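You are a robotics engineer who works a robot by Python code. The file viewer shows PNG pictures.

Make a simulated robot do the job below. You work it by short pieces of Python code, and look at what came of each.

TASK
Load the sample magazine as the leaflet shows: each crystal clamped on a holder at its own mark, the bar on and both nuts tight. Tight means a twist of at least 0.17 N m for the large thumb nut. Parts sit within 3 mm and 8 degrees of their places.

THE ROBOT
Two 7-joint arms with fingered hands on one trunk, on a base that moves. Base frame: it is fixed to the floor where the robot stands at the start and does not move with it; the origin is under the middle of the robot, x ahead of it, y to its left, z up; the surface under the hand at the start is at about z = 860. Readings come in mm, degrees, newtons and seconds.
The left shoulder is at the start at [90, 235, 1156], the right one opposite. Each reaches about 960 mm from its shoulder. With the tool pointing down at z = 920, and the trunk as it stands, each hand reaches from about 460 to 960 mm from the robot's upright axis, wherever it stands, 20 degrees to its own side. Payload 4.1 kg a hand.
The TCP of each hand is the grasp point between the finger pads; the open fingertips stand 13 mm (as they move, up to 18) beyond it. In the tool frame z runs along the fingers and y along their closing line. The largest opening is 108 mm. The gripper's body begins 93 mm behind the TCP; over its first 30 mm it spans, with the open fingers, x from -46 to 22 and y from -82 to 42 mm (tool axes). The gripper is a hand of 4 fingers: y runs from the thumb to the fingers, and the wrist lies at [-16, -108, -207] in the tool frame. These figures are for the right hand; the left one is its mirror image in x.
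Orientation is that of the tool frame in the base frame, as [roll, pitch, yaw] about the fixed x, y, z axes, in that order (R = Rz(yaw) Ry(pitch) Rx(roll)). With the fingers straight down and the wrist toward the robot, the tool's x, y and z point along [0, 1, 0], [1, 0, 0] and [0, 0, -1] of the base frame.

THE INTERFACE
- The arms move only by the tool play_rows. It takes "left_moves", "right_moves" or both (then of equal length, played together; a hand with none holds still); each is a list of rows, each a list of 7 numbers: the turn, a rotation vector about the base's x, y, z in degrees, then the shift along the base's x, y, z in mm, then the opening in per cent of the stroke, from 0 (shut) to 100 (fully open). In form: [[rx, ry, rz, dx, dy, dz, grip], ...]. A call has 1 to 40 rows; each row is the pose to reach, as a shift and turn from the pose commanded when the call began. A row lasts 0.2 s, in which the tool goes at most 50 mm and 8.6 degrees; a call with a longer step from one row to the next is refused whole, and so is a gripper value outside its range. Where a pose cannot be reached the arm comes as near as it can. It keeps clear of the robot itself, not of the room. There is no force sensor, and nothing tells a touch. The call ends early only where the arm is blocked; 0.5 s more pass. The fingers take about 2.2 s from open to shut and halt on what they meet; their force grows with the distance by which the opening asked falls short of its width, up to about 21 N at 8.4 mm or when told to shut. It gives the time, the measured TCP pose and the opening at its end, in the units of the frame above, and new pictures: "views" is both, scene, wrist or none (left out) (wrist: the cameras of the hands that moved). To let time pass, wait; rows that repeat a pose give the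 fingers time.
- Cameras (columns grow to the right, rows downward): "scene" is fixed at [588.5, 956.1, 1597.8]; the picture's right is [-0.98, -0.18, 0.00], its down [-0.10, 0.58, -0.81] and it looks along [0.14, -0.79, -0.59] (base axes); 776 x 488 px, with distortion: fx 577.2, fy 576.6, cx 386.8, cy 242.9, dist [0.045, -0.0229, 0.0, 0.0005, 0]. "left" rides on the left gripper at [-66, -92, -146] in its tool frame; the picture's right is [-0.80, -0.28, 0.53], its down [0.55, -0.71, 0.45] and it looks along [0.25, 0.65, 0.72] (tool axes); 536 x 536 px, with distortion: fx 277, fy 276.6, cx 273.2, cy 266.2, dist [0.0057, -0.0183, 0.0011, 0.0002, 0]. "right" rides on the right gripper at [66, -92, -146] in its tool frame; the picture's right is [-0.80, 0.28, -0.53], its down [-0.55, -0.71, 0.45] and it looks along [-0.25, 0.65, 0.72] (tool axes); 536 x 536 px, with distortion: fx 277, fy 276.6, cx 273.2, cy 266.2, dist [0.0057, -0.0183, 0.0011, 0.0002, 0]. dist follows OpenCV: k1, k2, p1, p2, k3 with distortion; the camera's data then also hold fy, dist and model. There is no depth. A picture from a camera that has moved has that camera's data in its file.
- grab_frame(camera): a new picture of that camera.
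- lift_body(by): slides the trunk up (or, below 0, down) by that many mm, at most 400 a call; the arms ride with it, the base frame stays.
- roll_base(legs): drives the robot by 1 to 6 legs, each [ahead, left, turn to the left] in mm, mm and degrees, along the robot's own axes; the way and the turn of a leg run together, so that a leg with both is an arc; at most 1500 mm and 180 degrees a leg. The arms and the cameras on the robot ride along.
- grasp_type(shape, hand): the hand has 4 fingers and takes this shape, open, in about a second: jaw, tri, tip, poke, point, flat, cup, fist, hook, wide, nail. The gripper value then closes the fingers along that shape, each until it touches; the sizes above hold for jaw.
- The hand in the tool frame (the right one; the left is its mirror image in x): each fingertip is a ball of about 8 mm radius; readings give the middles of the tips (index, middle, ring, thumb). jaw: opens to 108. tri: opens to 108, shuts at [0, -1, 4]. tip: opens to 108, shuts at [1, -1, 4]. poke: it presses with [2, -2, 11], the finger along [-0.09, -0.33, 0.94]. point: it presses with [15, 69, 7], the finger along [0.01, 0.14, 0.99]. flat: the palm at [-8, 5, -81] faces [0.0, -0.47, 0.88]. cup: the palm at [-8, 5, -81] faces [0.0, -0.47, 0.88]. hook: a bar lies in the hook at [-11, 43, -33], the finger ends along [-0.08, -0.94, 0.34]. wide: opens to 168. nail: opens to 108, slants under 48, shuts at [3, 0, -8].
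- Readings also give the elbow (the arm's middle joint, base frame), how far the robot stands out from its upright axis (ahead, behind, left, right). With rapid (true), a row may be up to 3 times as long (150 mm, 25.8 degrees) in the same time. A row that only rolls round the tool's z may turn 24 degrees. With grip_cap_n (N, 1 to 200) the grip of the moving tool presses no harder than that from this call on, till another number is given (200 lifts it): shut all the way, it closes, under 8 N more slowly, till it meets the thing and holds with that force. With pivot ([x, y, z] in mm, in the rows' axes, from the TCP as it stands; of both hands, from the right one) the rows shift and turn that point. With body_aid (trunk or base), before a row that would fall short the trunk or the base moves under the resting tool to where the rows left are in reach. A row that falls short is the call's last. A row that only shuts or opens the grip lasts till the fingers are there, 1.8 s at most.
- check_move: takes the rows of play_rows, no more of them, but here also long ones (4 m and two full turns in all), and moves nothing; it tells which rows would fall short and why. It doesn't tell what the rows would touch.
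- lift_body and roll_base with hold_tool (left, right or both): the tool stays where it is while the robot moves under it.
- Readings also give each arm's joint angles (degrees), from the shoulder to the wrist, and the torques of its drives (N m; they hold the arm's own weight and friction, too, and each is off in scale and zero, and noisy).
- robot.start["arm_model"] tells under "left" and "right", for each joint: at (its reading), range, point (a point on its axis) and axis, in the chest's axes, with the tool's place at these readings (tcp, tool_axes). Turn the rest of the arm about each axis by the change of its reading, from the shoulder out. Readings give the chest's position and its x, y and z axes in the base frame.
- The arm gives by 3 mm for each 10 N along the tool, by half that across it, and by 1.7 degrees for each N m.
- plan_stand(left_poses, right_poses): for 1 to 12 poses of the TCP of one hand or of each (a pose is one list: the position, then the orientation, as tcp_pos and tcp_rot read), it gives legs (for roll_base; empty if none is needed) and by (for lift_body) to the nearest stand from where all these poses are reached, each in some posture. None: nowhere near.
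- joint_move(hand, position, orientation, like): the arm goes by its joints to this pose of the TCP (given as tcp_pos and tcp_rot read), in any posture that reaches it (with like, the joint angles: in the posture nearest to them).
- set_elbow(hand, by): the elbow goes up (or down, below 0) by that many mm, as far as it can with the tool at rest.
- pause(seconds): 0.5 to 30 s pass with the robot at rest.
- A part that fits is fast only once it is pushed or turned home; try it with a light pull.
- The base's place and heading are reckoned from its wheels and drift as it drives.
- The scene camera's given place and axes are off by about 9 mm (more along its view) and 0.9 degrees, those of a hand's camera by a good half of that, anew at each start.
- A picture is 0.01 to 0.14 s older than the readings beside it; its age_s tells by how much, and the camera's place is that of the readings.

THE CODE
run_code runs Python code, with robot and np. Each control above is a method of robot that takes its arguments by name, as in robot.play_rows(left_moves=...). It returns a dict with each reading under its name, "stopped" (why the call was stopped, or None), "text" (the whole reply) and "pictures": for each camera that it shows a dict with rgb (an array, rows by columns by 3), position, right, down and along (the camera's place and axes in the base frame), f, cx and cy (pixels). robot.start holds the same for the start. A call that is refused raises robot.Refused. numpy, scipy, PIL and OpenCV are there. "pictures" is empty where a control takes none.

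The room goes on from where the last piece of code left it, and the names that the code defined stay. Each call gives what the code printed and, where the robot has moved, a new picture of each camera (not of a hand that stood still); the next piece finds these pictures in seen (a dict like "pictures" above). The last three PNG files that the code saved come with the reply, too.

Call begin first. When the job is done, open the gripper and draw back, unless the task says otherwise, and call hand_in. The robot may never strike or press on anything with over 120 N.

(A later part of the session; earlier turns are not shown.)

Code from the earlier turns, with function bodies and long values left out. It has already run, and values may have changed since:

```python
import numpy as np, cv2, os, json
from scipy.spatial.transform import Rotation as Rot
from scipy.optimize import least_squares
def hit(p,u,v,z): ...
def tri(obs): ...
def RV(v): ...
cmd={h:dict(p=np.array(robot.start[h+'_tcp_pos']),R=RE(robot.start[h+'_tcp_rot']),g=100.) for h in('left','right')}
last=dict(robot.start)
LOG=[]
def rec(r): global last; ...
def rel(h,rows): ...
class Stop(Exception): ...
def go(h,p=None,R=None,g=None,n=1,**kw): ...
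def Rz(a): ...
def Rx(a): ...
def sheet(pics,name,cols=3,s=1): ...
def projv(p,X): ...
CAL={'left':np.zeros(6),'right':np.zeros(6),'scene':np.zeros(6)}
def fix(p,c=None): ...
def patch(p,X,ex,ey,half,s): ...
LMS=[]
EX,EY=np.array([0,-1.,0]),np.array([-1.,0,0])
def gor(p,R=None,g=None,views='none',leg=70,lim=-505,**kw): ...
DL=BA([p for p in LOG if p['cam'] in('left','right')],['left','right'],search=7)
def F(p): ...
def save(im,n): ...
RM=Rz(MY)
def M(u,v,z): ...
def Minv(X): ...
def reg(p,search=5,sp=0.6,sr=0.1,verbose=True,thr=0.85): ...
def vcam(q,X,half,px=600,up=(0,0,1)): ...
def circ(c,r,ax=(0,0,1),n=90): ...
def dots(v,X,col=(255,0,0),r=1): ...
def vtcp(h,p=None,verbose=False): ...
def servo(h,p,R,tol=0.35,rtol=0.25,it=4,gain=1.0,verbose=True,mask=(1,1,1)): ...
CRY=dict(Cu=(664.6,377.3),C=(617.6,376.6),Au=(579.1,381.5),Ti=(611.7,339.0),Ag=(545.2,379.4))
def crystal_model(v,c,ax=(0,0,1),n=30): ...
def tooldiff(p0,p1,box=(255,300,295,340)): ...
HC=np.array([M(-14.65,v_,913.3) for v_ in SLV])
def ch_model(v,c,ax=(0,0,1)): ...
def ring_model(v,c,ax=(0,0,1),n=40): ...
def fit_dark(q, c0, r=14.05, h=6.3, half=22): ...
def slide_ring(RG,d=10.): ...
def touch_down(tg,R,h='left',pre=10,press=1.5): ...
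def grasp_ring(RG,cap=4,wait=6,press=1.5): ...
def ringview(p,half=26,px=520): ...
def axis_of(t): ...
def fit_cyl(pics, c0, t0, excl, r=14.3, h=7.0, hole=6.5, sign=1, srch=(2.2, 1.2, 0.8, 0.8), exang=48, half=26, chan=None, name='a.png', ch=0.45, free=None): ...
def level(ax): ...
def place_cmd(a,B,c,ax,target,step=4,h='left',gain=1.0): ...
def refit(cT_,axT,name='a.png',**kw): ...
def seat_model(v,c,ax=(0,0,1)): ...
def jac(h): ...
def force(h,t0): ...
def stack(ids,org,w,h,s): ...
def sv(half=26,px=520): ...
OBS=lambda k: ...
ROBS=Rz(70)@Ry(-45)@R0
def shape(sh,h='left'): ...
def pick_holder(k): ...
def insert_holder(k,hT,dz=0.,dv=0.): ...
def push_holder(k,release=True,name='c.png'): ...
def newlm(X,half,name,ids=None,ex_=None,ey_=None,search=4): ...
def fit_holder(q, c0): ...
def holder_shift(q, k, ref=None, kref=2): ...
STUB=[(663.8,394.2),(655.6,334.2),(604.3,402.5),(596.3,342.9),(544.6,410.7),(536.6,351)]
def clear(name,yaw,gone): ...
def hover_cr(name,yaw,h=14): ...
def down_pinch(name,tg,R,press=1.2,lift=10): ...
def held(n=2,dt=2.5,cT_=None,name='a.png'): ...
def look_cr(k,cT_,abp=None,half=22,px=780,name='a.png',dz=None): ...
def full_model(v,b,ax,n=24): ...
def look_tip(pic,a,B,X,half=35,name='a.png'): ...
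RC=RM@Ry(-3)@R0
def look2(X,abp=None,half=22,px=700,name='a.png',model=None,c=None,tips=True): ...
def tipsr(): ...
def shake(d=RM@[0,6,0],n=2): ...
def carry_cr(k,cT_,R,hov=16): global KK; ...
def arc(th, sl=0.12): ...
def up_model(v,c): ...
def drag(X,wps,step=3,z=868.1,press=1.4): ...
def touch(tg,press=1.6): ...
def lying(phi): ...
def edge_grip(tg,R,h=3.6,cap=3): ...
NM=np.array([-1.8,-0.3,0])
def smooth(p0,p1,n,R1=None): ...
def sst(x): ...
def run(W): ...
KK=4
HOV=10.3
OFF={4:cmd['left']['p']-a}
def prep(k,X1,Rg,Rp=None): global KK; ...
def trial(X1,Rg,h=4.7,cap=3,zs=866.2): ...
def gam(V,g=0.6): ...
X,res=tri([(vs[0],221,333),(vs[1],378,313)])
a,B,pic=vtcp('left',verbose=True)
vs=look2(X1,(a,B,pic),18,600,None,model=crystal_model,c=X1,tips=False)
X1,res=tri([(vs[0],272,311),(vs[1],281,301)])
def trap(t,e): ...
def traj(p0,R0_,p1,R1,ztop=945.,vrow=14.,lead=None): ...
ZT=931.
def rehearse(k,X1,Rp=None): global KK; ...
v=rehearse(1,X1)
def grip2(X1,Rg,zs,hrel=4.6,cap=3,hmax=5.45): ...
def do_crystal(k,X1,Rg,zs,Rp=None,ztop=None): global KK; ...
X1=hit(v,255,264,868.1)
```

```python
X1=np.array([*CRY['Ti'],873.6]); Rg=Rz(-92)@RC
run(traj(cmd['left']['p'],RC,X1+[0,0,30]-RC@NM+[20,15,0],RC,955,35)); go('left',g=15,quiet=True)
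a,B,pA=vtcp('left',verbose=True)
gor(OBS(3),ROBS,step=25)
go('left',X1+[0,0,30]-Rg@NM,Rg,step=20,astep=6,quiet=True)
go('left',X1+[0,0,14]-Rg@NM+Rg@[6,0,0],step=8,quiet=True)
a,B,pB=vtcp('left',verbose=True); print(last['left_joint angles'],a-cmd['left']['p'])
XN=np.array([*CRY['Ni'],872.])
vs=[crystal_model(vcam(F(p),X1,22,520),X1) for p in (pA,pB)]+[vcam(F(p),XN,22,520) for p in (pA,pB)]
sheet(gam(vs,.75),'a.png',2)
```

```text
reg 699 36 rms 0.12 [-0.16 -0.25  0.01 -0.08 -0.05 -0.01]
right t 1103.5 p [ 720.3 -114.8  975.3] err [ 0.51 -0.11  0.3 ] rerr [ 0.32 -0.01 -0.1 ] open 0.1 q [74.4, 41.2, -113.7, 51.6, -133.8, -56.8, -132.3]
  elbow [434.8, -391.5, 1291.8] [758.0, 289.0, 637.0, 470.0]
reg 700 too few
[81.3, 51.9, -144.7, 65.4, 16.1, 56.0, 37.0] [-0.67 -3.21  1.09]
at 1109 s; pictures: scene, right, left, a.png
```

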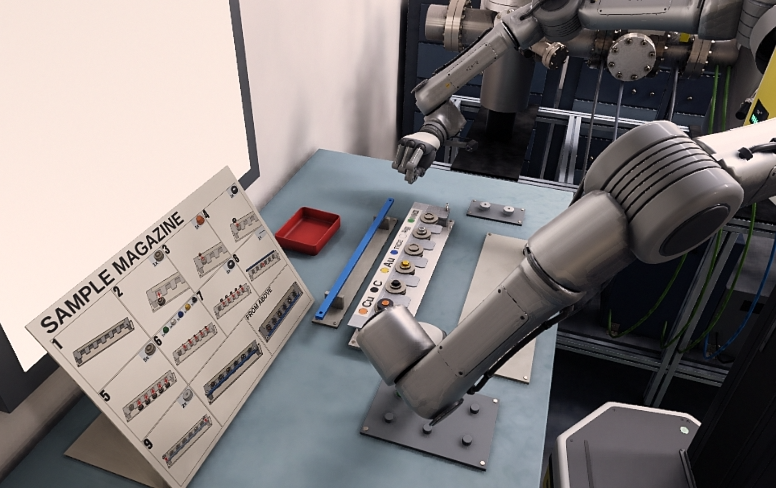

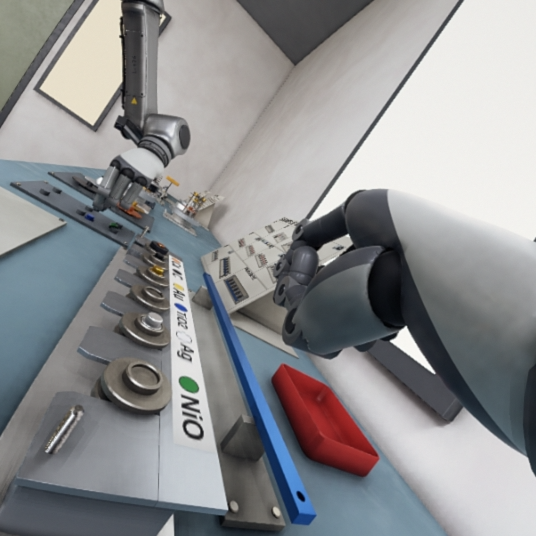

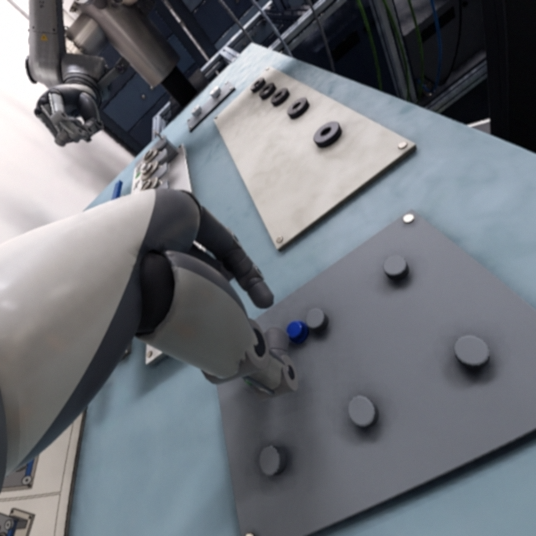

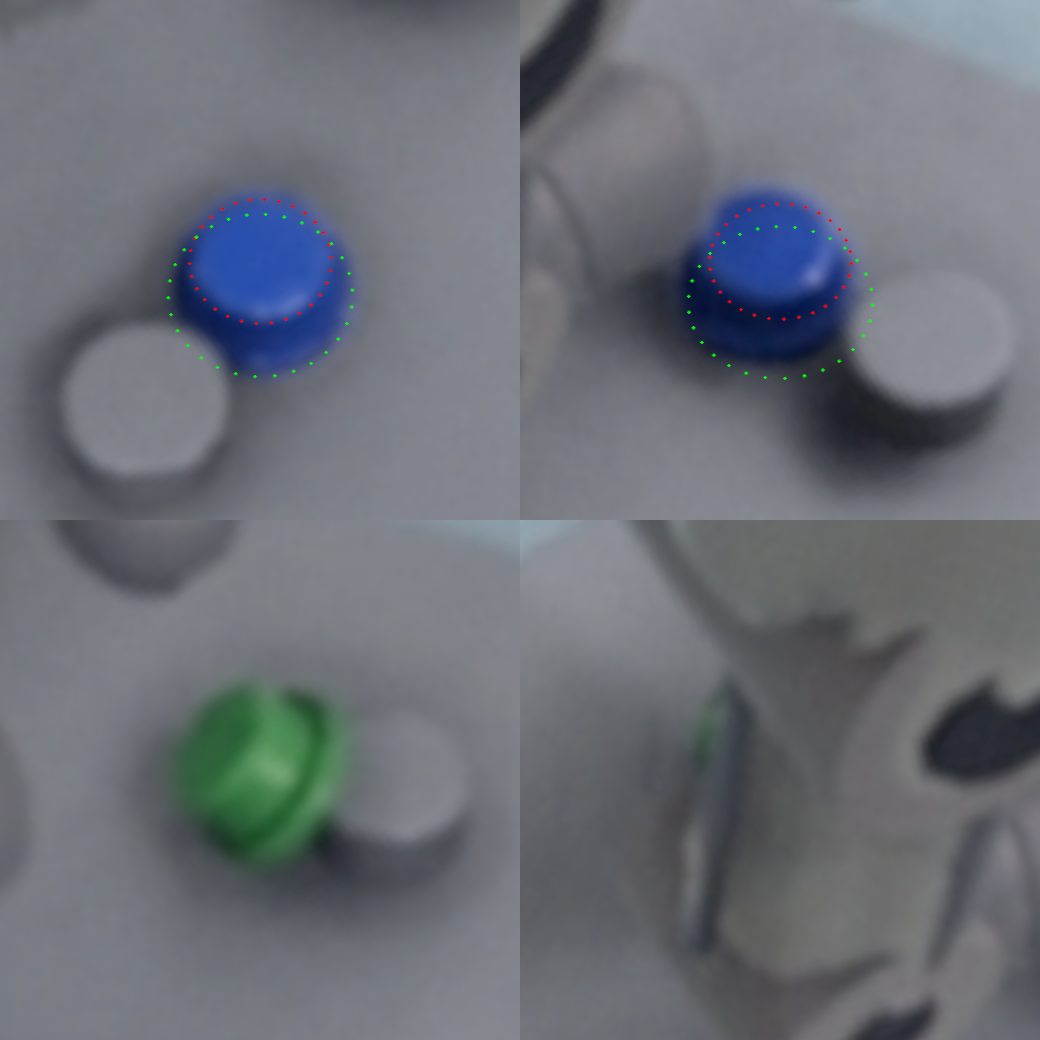

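```python
print([(l['name'],np.round(l['X']).tolist()) for l in LMS if l['X'][2]<880])
for uv in [(408,218),(281,241),(402,145),(220,120),(153,355),(267,69)]:
    print(uv,hit(F(pB),*uv,867.2))
```

```text
[('s1', [684.0, 304.0, 867.0]), ('s2', [521.0, 441.0, 862.0]), ('s3', [506.0, 324.0, 866.0]), ('s4', [583.0, 252.0, 867.0]), ('s5', [682.0, 258.0, 869.0]), ('s6', [757.0, 249.0, 868.0]), ('mb2', [619.0, -172.0, 868.0])]
(408, 218) [506.06 325.68 867.2 ]
(281, 241) [582.63 254.25 867.2 ]
(402, 145) [457.83 267.69 867.2 ]
(220, 120) [ 529.03 -109.57  867.2 ]
(153, 355) [751.51 250.46 867.2 ]
(267, 69) [ 406.03 -121.44  867.2 ]
at 1109 s; pictures: none, as the robot has not moved
```

```python
def circfit(q,X,r,half=12,s=20,sign=0):
    # centre of a disc of radius r in a level plane, by edges
    X=np.array(X,float)
    for it in range(2):
        im,ok=patch(q,X,EX,EY,half,s); g=cv2.GaussianBlur(im.astype(np.float32).mean(2),(0,0),4); c=half*s; E=[]
        for th in np.radians(np.arange(0,360,10)):
            n=np.array([np.cos(th),np.sin(th)]); t=np.arange((r-2.2)*s,(r+2.2)*s); Q=(c+t[:,None]*n).astype(np.float32)
            d=np.gradient(cv2.remap(g,Q[None,:,0],Q[None,:,1],cv2.INTER_LINEAR)[0]); d=np.abs(d) if sign==0 else d*sign; j=d.argmax()
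            if 0<j<len(t)-1 and d[j]>0.15: E.append((Q[j]-c)/s)
        E=np.array(E); x=least_squares(lambda x:np.linalg.norm(E-x[:2],axis=1)-x[2],[0,0,r],loss='soft_l1',f_scale=.1).x
        X=X+x[0]*EX+x[1]*EY
    return X,x[2],len(E),ok.all()
refs=[p for p in LOG if p['cam']=='left' and p['id'] in (370,611,629,699)]
ST3=[]
for s_ in STUB:
    ob=[]
    for p in refs:
        try: Xc,r,n,ok=circfit(F(p),[*s_,873.7],7,sign=-1)
        except Exception: continue
        if ok and n>20 and abs(r-7)<0.5: ob.append(Xc)
    print(s_,np.round(ob,2).tolist()); ST3.append(np.mean(ob,0) if ob else np.array([*s_,873.7]))
Xs=[];uv=[]
for X in ST3:
    try: Xc,r,n,ok=circfit(F(pB),X,7,sign=-1)
    except Exception: continue
    print(X,Xc-X,r,n,ok)
    if ok and n>20: Xs.append(X); uv.append(projv(F(pB),Xc))
```

```text
(663.8, 394.2) []
(655.6, 334.2) []
(604.3, 402.5) []
(596.3, 342.9) [[596.15, 342.76, 873.7], [596.23, 343.2, 873.7], [596.14, 343.14, 873.7], [596.16, 342.98, 873.7]]
(544.6, 410.7) []
(536.6, 351) [[536.53, 350.91, 873.7], [536.43, 351.59, 873.7], [536.44, 351.45, 873.7], [536.56, 351.23, 873.7]]
[663.8 394.2 873.7] [ 1.14 -1.08  0.  ] 6.768749272101607 36 False
[655.6 334.2 873.7] [-0.06  2.91  0.  ] 6.454382327480433 12 False
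[604.3 402.5 873.7] [ 0.95 -1.08  0.  ] 6.764877025902492 36 True
[596.17 343.02 873.7 ] [ 1.02 -1.34  0.  ] 6.715184297721723 36 False
[544.6 410.7 873.7] [ 1.19 -1.16  0.  ] 6.70425619266865 36 True
[536.49 351.29 873.7 ] [ 1.04 -1.34  0.  ] 6.562670673122342 36 True
at 1109 s; pictures: none, as the robot has not moved
```

```python
Xs=[];uv=[]
for i in (0,2,3,4,5):
    Xc,r,n,ok=circfit(F(pB),ST3[i],7,sign=-1); Xs.append(ST3[i]); uv.append(projv(F(pB),Xc))
def manreg(p,Xs,uv,sp=0.8,sr=0.1):
    Xs=np.array(Xs);uv=np.array(uv)
    f=lambda x: np.concatenate([((projv(fix(p,CAL[p['cam']]+x),Xs)-uv)/0.15).ravel(),x/[sp,sp,sp,sr,sr,sr]])
    s=least_squares(f,np.zeros(6),loss='soft_l1',f_scale=1.5); DL[p['id']]=s.x; print('manreg',s.x,np.round(s.fun[:-6]*.15,2))
manreg(pB,Xs,uv)
def addalt(p,X,half,name):
    im,ok=patch(F(p),np.array(X,float),EX,EY,half,2)
    if ok.all(): LMS.append(dict(X=np.array(X,float),ex=EX,ey=EY,half=half,name=name,ref=cv2.GaussianBlur(im,(0,0),1.2)))
    else: print(name,'masked')
for i in (0,2,4,5): addalt(pB,ST3[i],10,'st%d'%i)
for l in list(LMS):
    if l['name'] in('s3','s4'): addalt(pB,l['X'],l['half'],l['name']+'b')
addalt(pB,hit(F(pB),402,145,867.0),8,'s7b')
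reg(pB)
X1,res=tri([(vs[0],263,256),(vs[1],247,245)]); print(X1)
X1=hit(vs[0],263,256,873.6); print(X1)
v=crystal_model(vcam(F(pB),X1,18,600),X1); save(gam([v],.7)[0]['rgb'],'a.png')
XM=M(-160,-20,873.6)
W=traj(X1+[0,0,-2]-Rg@NM,Rg,XM+[0,0,-2]-RC@NM,RC,883,14); print(len(W))
print(robot.check_move(left_moves=rel('left',[(w['p'],w['R'],15) for w in W[::3]]))['text'])
```

```text
manreg [ 1.01 -0.18 -0.78 -0.05  0.11  0.03] [ 0.01 -0.09 -0.26  0.03 -0.05  0.22  0.21 -0.21  0.05  0.13]
st0 masked
reg 700 7 rms 0.04 [ 1.04 -0.08 -0.76 -0.03  0.11  0.02]
[612.52 338.68 874.21]
[612.15 338.9  873.6 ]
27
every row is in reach
left fingertips at the last pose, as now bent (base frame): [[553.0, 35.0, 890.0], [533.0, 49.0, 932.0], [531.0, 68.0, 941.0], [521.0, 41.0, 889.0]]
at 1109 s; pictures: scene, a.png
```

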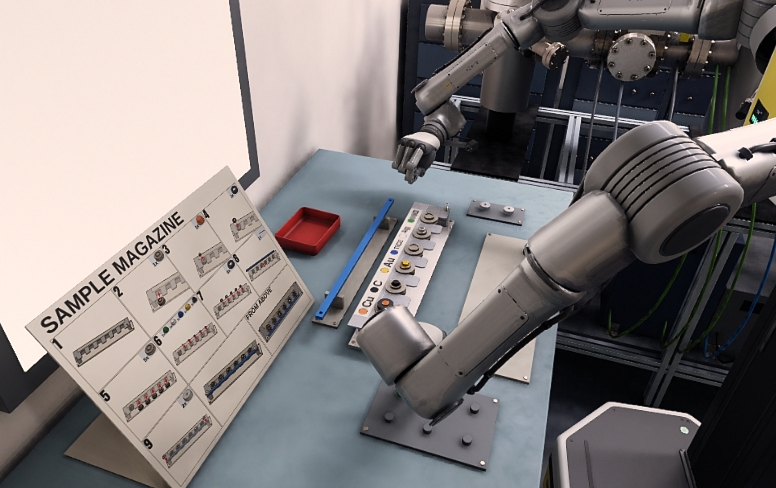

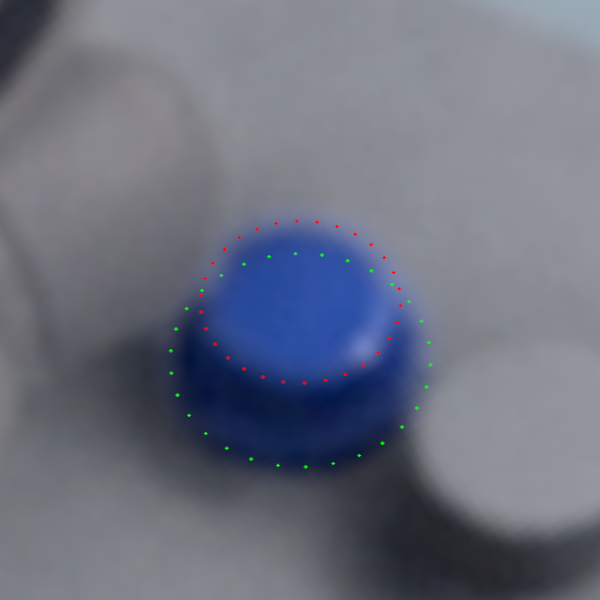

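```python
def hop(X1,Rg,zs,XD,lift=4,via=None,vrow=12,name='a.png',look=True):
    a,B,pic,cT_=grip2(X1,Rg,zs); t=last['t']; print('  cT',cT_); V=[crystal_model(vcam(F(pic),X1-[0,0,2],18,500),X1)]
    p0=cmd['left']['p'].copy(); p1=p0+(XD-X1)+[0,0,2.0]; zt=max(p0[2],p1[2]-2)+lift
    if via is not None:
        go('left',p0+via+[0,0,lift],step=4,quiet=True); p0=cmd['left']['p'].copy()
    run(traj(p0,cmd['left']['R'],p1,cmd['left']['R'],zt,vrow)); a,B,pic=vtcp('left'); c=a+B@cT_; print('  there',round(last['t']-t,1),c-XD,tipsr())
    V.append(crystal_model(vcam(F(pic),c-[0,0,2],18,500),c))
    if last['left_opening']<0.4: sheet(V,name,2); raise Stop('lost')
    go('left',cmd['left']['p']+[0,0,XD[2]+0.6-c[2]],step=2,quiet=True); a,B,pic=vtcp('left'); c=a+B@cT_; print('  set',c-XD)
    go('left',g=15,quiet=True); go('left',cmd['left']['p']+[0,0,10],step=5,quiet=True); go('left',cmd['left']['p']+Rg@[6,0,-5],quiet=True)
    a,B,pic=vtcp('left'); c[2]=XD[2]; v=crystal_model(vcam(F(pic),c,18,500),c); sheet(gam(V+[v],.75),name,3); return c,v
c,v=hop(X1,Rg,866.2,np.array([616,370,873.6]),lift=4,via=np.array([3,0,0]),vrow=8)
```

```text
near [0.37 0.65 2.07]
  down [ 0.37  0.34 -0.96] (17.7, [-2.0, 16.5, -7.9], [-0.3, -17.6, -8.4]) [0.27 0.17 1.47]
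  at [0.36 0.32 0.45]
  shut h 5.65 z 872.01 x 0.3 (2.8, [-3.0, 10.8, -7.0], [-1.8, -10.1, -7.3])
  at [ 0.05 -0.18  0.18]
  shut h 4.8 z 871.15 x 0.17 (4.7, [-3.2, 11.1, -7.4], [-2.8, -9.8, -9.1])
  cT [-1.97 -0.38 -2.48]
  there 2.7 [-0.7   0.04  1.13] (4.2, [-3.2, 11.1, -7.4], [-2.8, -9.8, -9.1])
  set [-0.32  0.64  0.83]
at 1128 s; pictures: scene, left, a.png
```

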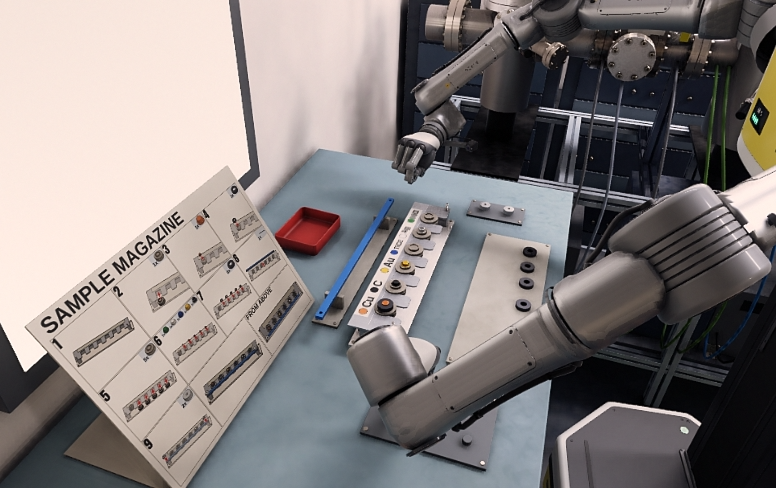

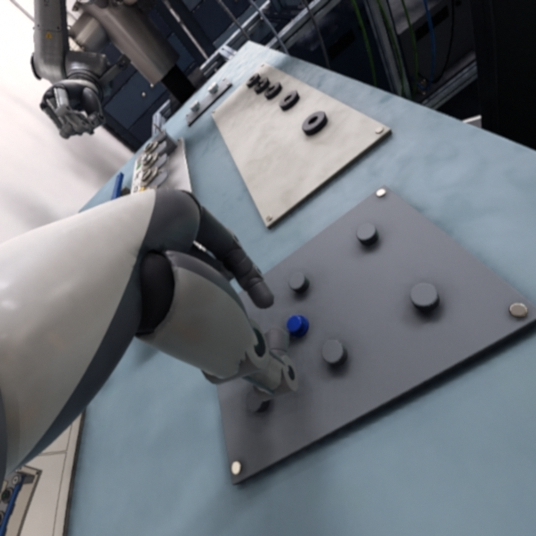

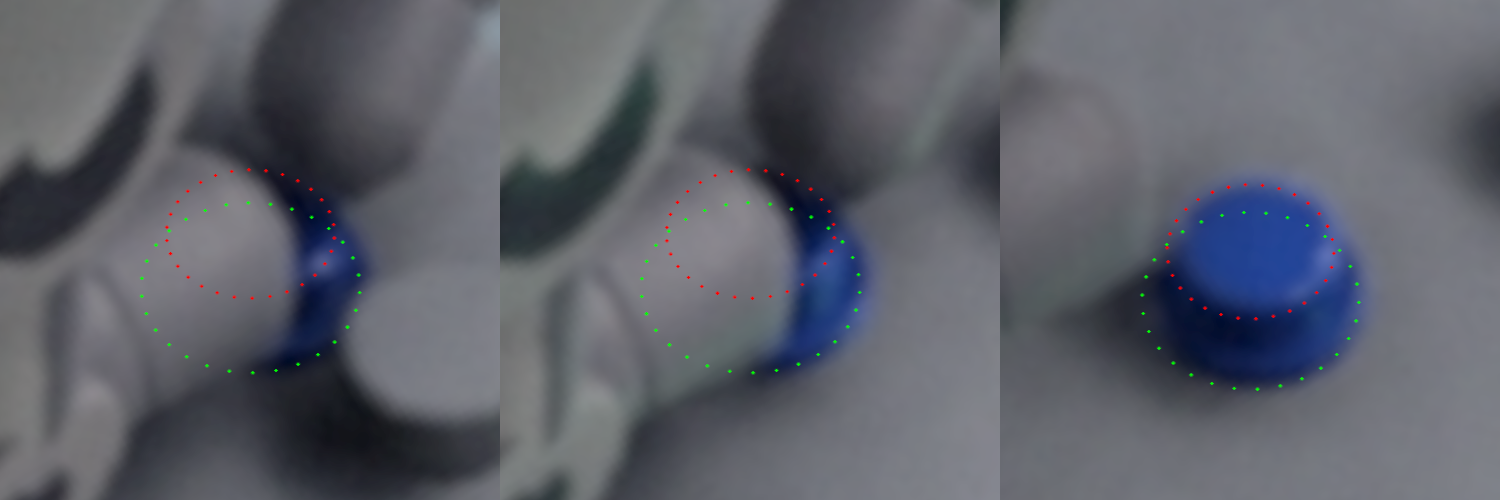

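```python
X1=hit(v,259,245,873.6)
go('left',X1+[0,0,35]-Rg@NM,step=10,quiet=True)
go('left',X1+[0,0,35]-RC@NM,RC,step=20,astep=6,quiet=True)
go('left',X1+[0,0,14]-RC@NM+RC@[6,0,0],step=8,quiet=True)
a,B,pC=vtcp('left',verbose=True); print(last['left_joint angles'],a-cmd['left']['p'])
v=crystal_model(vcam(F(pC),X1,18,520),X1)
sheet(gam([v,vcam(F(pC),XN,18,520)],.75),'a.png',2)
```

```text
reg 718 30 rms 0.17 [ 0.35 -1.4  -0.75  0.1  -0.04  0.05]
[51.2, 74.4, -95.0, 103.3, 7.7, -27.9, 92.8] [-2.25 -0.52  1.34]
at 1134 s; pictures: scene, left, a.png
```

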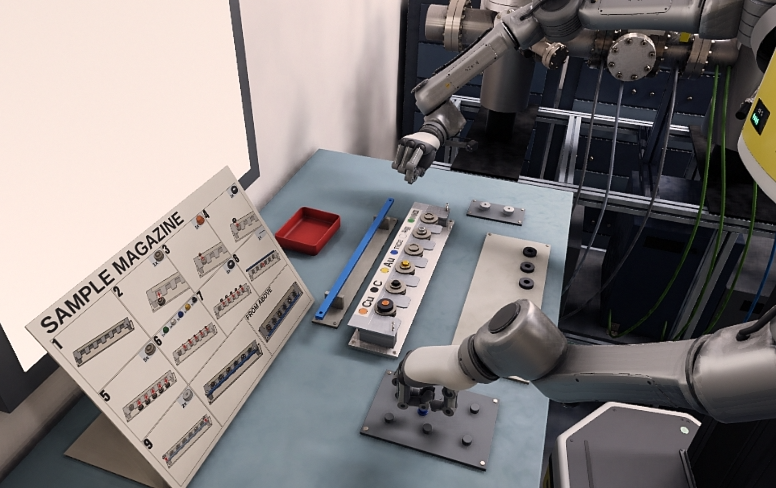

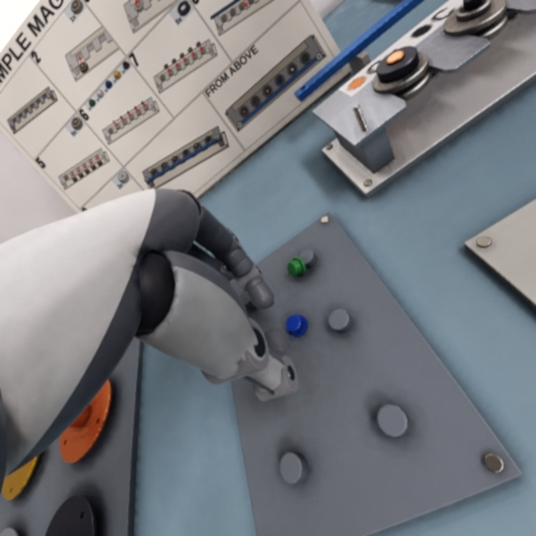

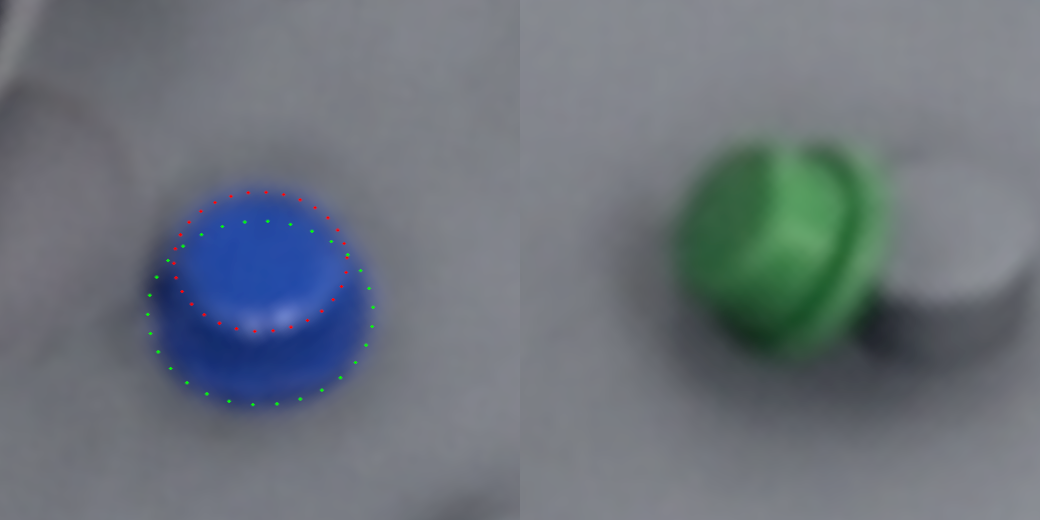

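```python
go('left',cmd['left']['p']+[0,0,10],quiet=True)
print(last['left_elbow']); rec(robot.set_elbow(hand='left',by=-110)); print(last['left_elbow'],last['left_joint angles'],last['stands out'])
go('left',cmd['left']['p']+[0,0,-10]-RC@[6,0,0],step=5,quiet=True)
X1=hit(v,260,260,873.6)
c,v=hop(X1,RC,866.2,M(-160,-20,873.6),lift=12,vrow=15)
```

```text
[266.3, 573.3, 1292.7]
[202.5, 572.6, 1183.0] [23.6, 66.4, -51.2, 107.7, 27.7, -42.9, 54.5] [758.0, 289.0, 650.0, 473.0]
  near [ 1.08 -0.35  1.46]
  down [ 0.58 -0.62 -0.75] (17.0, [-1.7, 16.3, -6.4], [-0.7, -17.2, -8.5]) [-3.03 -0.42  4.5 ]
  at [ 0.23  0.02 -0.2 ]
  shut h 4.73 z 871.3 x -0.24 (4.6, [-3.7, 9.1, -7.5], [-2.4, -10.8, -9.3])
  cT [-1.57 -0.55 -2.33]
  there 6.7 [ 0.48 -0.2   2.07] (3.0, [-2.7, 10.7, -7.0], [-2.2, -10.0, -8.3])
  set [ 1.3  -0.95  0.54]
at 1155 s; pictures: scene, left, a.png
```

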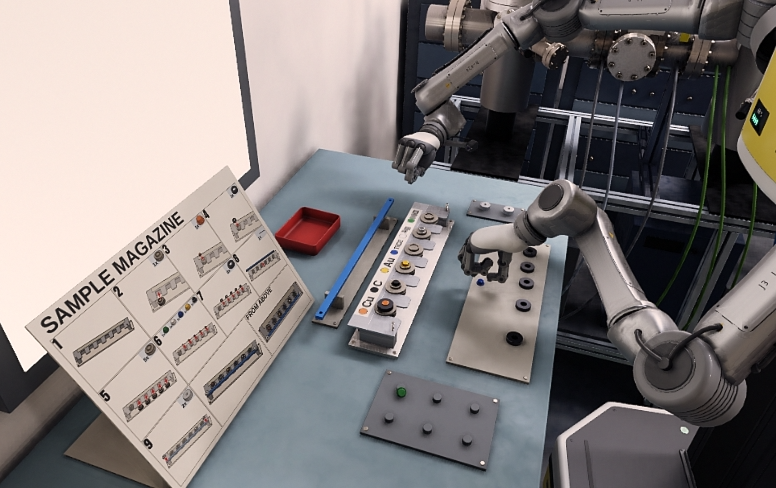

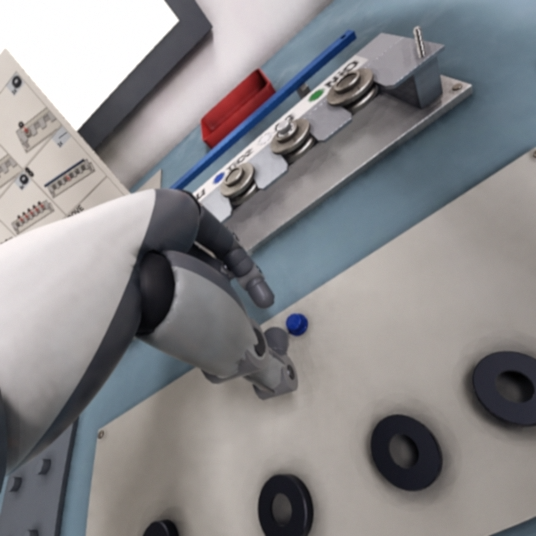

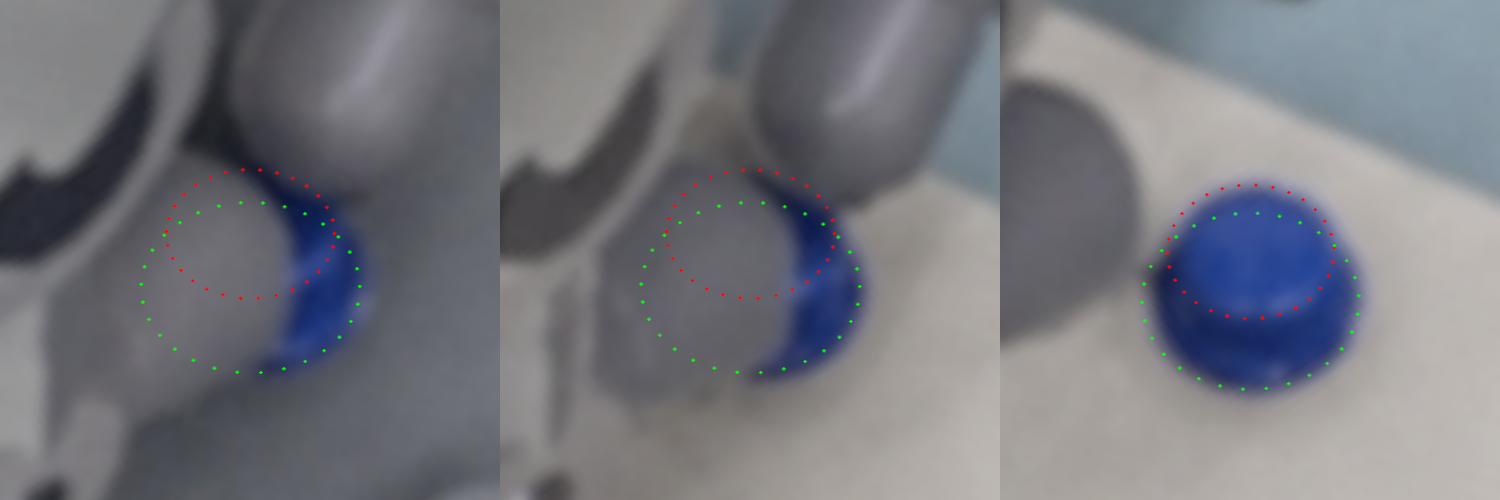

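```python
X1=hit(v,255,252,873.6)
v=rehearse(3,X1)
```

```text
right t 1155.1 p [ 721.  -114.6  973.2] err [ 1.21  0.09 -1.8 ] rerr [ 0.32 -0.01 -0.1 ] open 0.1 q [76.2, 42.2, -114.9, 53.6, -132.7, -56.3, -132.4]
  elbow [433.8, -392.5, 1289.2] [758.0, 289.0, 450.0, 474.0]
reg 731 9 rms 0.17 [-0.46 -0.07 -0.38 -0.02  0.02 -0.04]
4.300000000000182 [ 0.39 -0.39 -0.26] [ 0.09 -0.09 -0.04]
off [ 0.61  1.39 -0.74]
reg 733 11 rms 0.21 [ 0.45 -0.45 -0.15  0.   -0.02  0.05]
at 1163 s; pictures: scene, a.png
```

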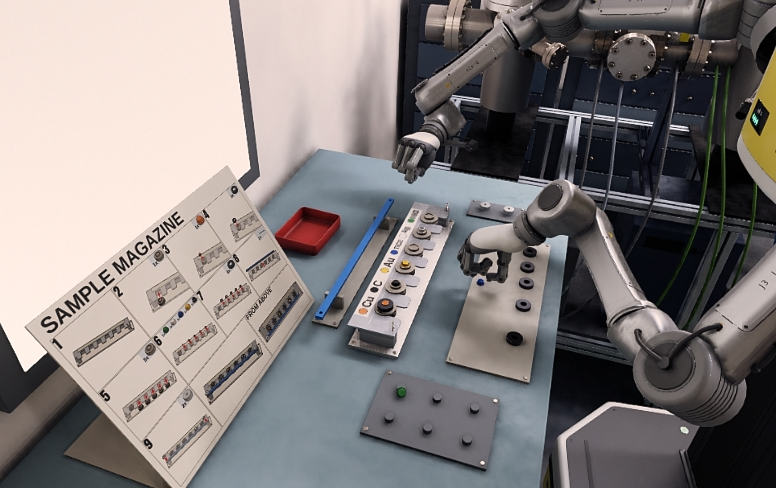

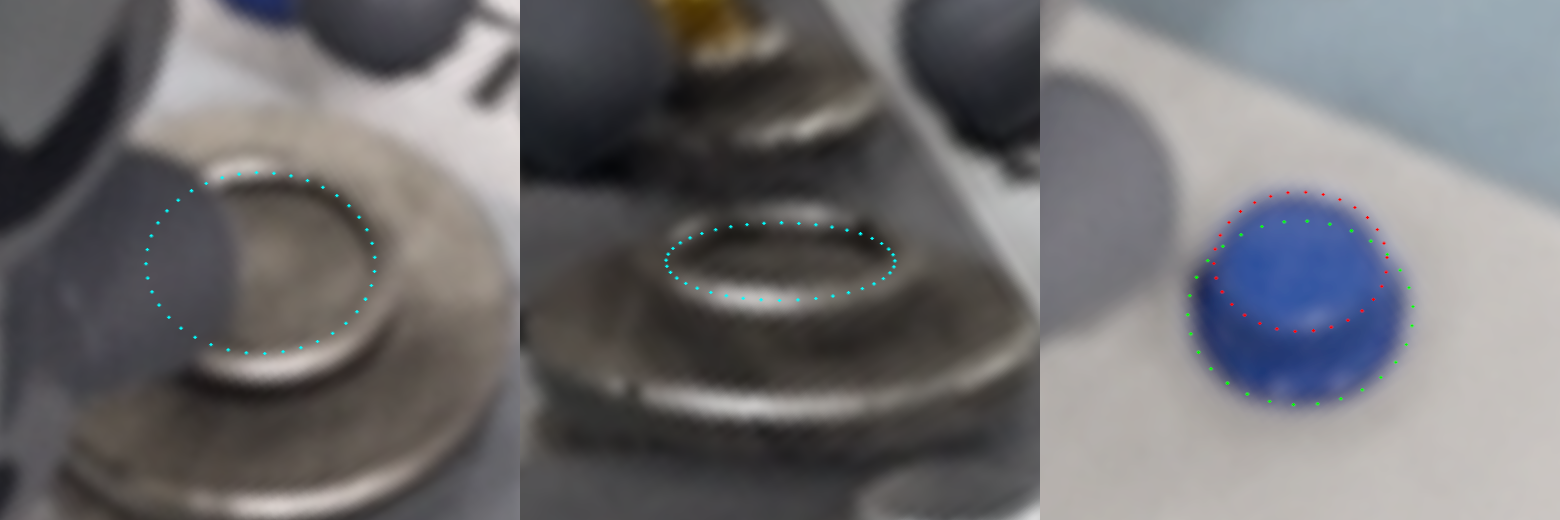

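```python
X1=hit(v,259,261,873.6); do_crystal(3,X1,RC,866.0)
```

```text
near [-0.75  0.56  2.09]
  down [-0.29  0.51  0.07] (16.6, [-1.2, 16.4, -7.0], [-1.1, -16.3, -9.6]) [-0.4   0.66  2.63]
  at [ 0.   -0.02 -0.04]
  shut h 4.53 z 871.71 x 0.03 (4.1, [-2.9, 10.6, -6.6], [-2.0, -10.1, -9.3])
  cT [-1.84  0.17 -1.88]
  hover 4.3 [-0.13  0.09  9.91] (4.1, [-2.9, 10.6, -6.6], [-2.0, -10.1, -9.3])
  low 4.8 [-0.16  0.11  8.95] 4.1
  in 5.7 [-0.33  0.07  5.71] (4.1, [-2.9, 10.6, -6.6], [-2.0, -10.1, -9.3])
at 1178 s; pictures: scene, left, a.png
```

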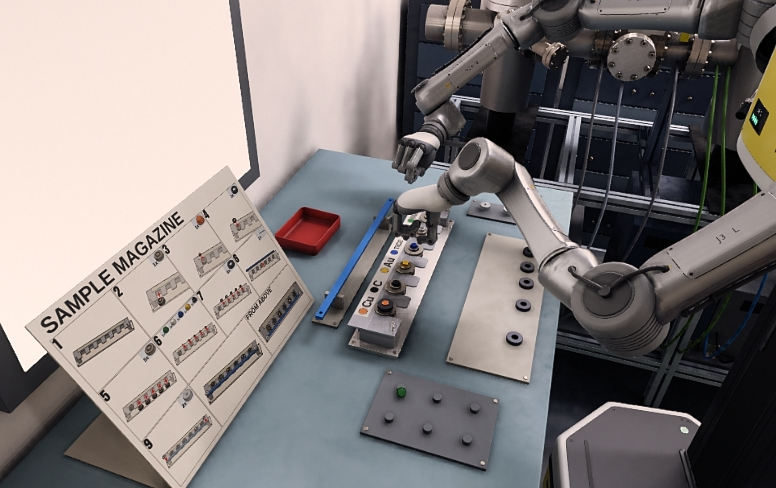

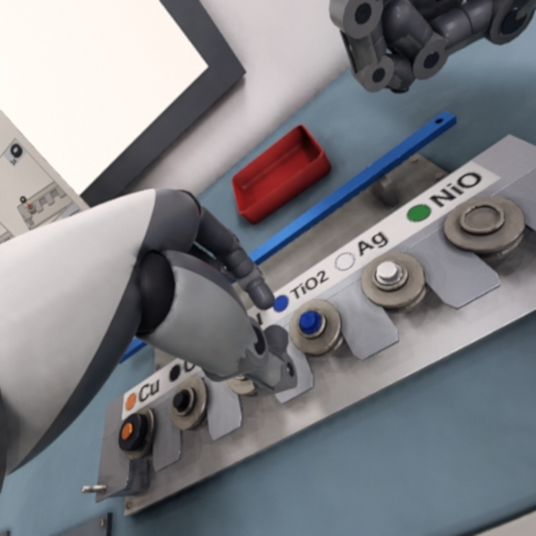

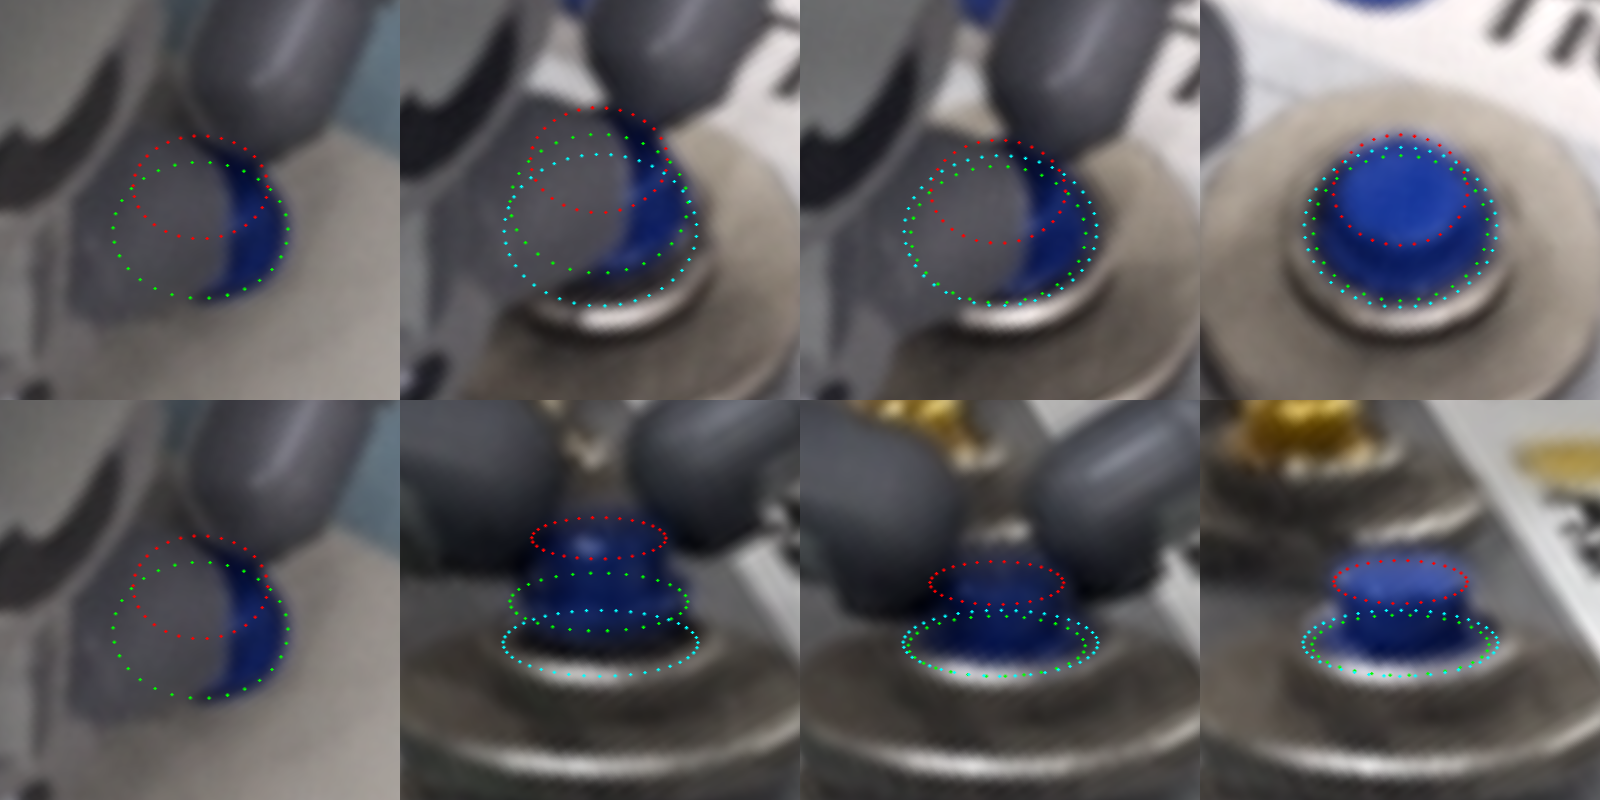

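```python
RgN=Rz(20)@RC
run(traj(cmd['left']['p'],RC,XN+[0,10,22]-RgN@NM,RgN,955,35)); go('left',g=19,quiet=True)
a,B,pD=vtcp('left',verbose=True); print(last['left_joint angles'])
gor(OBS(5),ROBS,step=25)
PS=[pA,pC,pD]; out=[]
def axn(phi,t): return np.array([np.cos(np.radians(phi))*np.sin(np.radians(t)),np.sin(np.radians(phi))*np.sin(np.radians(t)),np.cos(np.radians(t))])
for phi,t in ((100,45),(100,55)):
    b=np.array([653.6,344.0,866.2+8*np.sin(np.radians(t))])
    for p in PS:
        v=vcam(F(p),XN,16,500); gam([v],.75); full_model(v,b,axn(phi,t)); out.append(v)
sheet(out,'a.png',3)
```

```text
reg 749 24 rms 0.1 [ 1.28 -0.22 -0.67  0.04 -0.02 -0.03]
[22.5, 50.0, -40.5, 102.6, 17.2, -64.4, 62.8]
right t 1185.3 p [ 702.7 -237.8  973.5] err [-0.05 -1.05 -1.5 ] rerr [ 0.44  0.05 -0.  ] open 0.1 q [72.6, 49.9, -115.9, 48.6, -137.5, -68.1, -128.7]
  elbow [411.2, -441.3, 1289.2] [741.0, 289.0, 593.0, 533.0]
at 1185 s; pictures: scene, right, left, a.png
```

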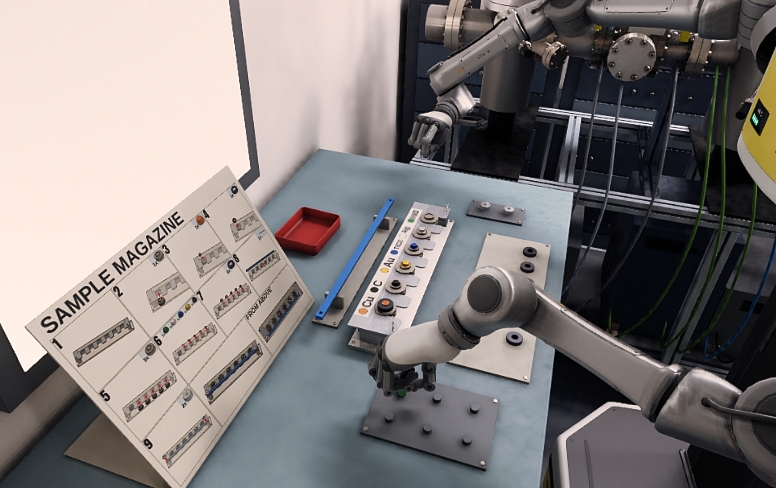

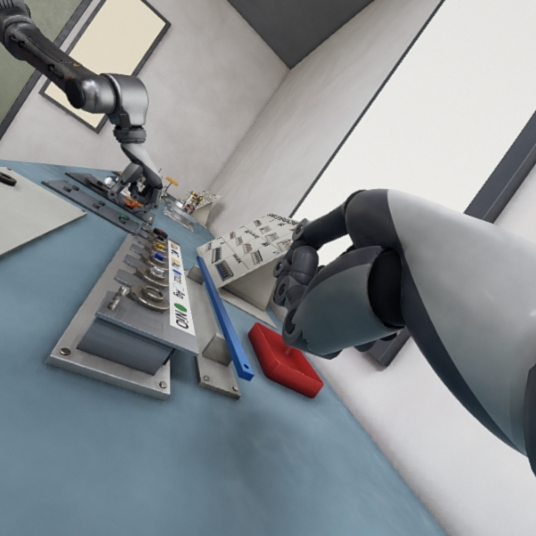

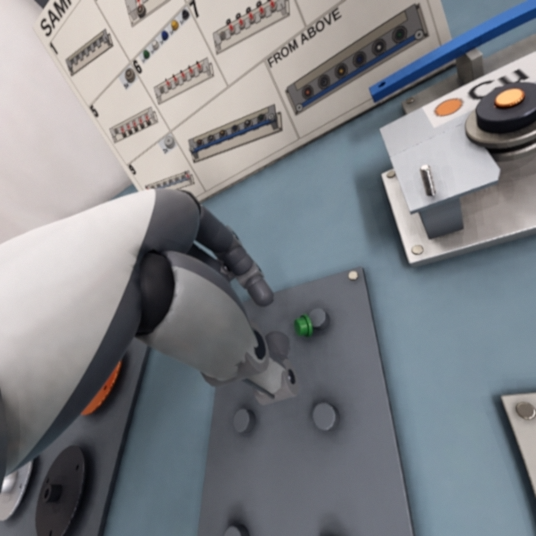

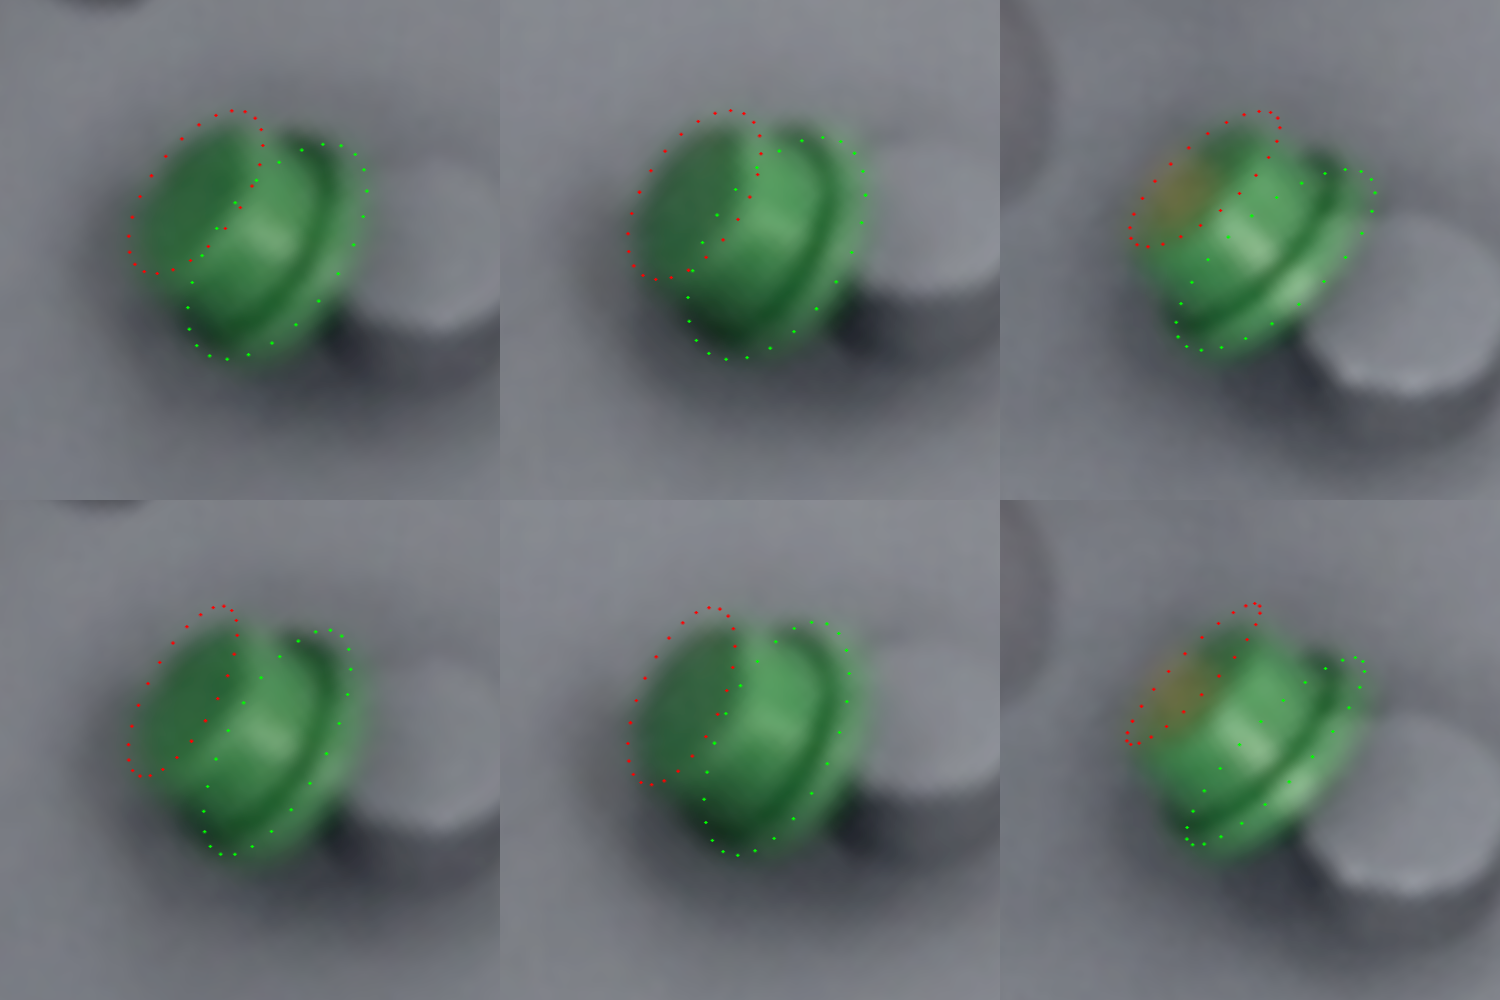

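```python
cb=np.array([652.3,346.7,874.9]); hn=axn(102,90)
tg=np.array([*cb[:2],867.2])-RgN@NM
go('left',tg+[0,0,16],step=8,quiet=True)
a,B,pic=servo('left',tg+[0,0,11],RgN,tol=0.55,rtol=0.6,it=2,gain=0.8,verbose=False)
a,B,pic=touch(tg,0.3)
V=[vcam(F(pic),cb,22,400)]
go('left',g=0,grip_cap_n=2,quiet=True); rec(robot.pause(seconds=0.6)); a,B,pic=vtcp('left'); print(a-tg,tipsr()); V.append(vcam(F(pic),cb,22,400))
go('left',cmd['left']['p']+hn*14+[0,0,1.0],step=4,quiet=True); a,B,pic=vtcp('left'); print(a-tg,tipsr()); V.append(vcam(F(pic),cb+hn*12,22,400))
go('left',g=19,quiet=True)
go('left',cmd['left']['p']+[0,0,18],step=6,quiet=True)
X1=cb+hn*11; X1[2]=873.6
go('left',X1+[0,0,14]-RC@NM+RC@[6,0,0],RC,step=6,astep=5,quiet=True); a,B,pic=vtcp('left'); v=crystal_model(vcam(F(pic),X1,22,400),X1)
sheet(gam(V+[v],.75),'a.png',4)
```

```text
near [-0.29  0.46  2.53]
  down [-0.13  0.1  -0.08] (20.1, [-1.7, 18.1, -7.4], [0.3, -18.8, -9.5]) [-0.7   0.02  2.35]
[-0.03  0.13 -0.67] (12.5, [-2.1, 13.6, -7.7], [-0.8, -14.9, -9.2])
[-2.87 14.21  0.73] (12.0, [-1.7, 13.3, -6.8], [-0.7, -14.2, -8.8])
at 1196 s; pictures: scene, left, a.png
```

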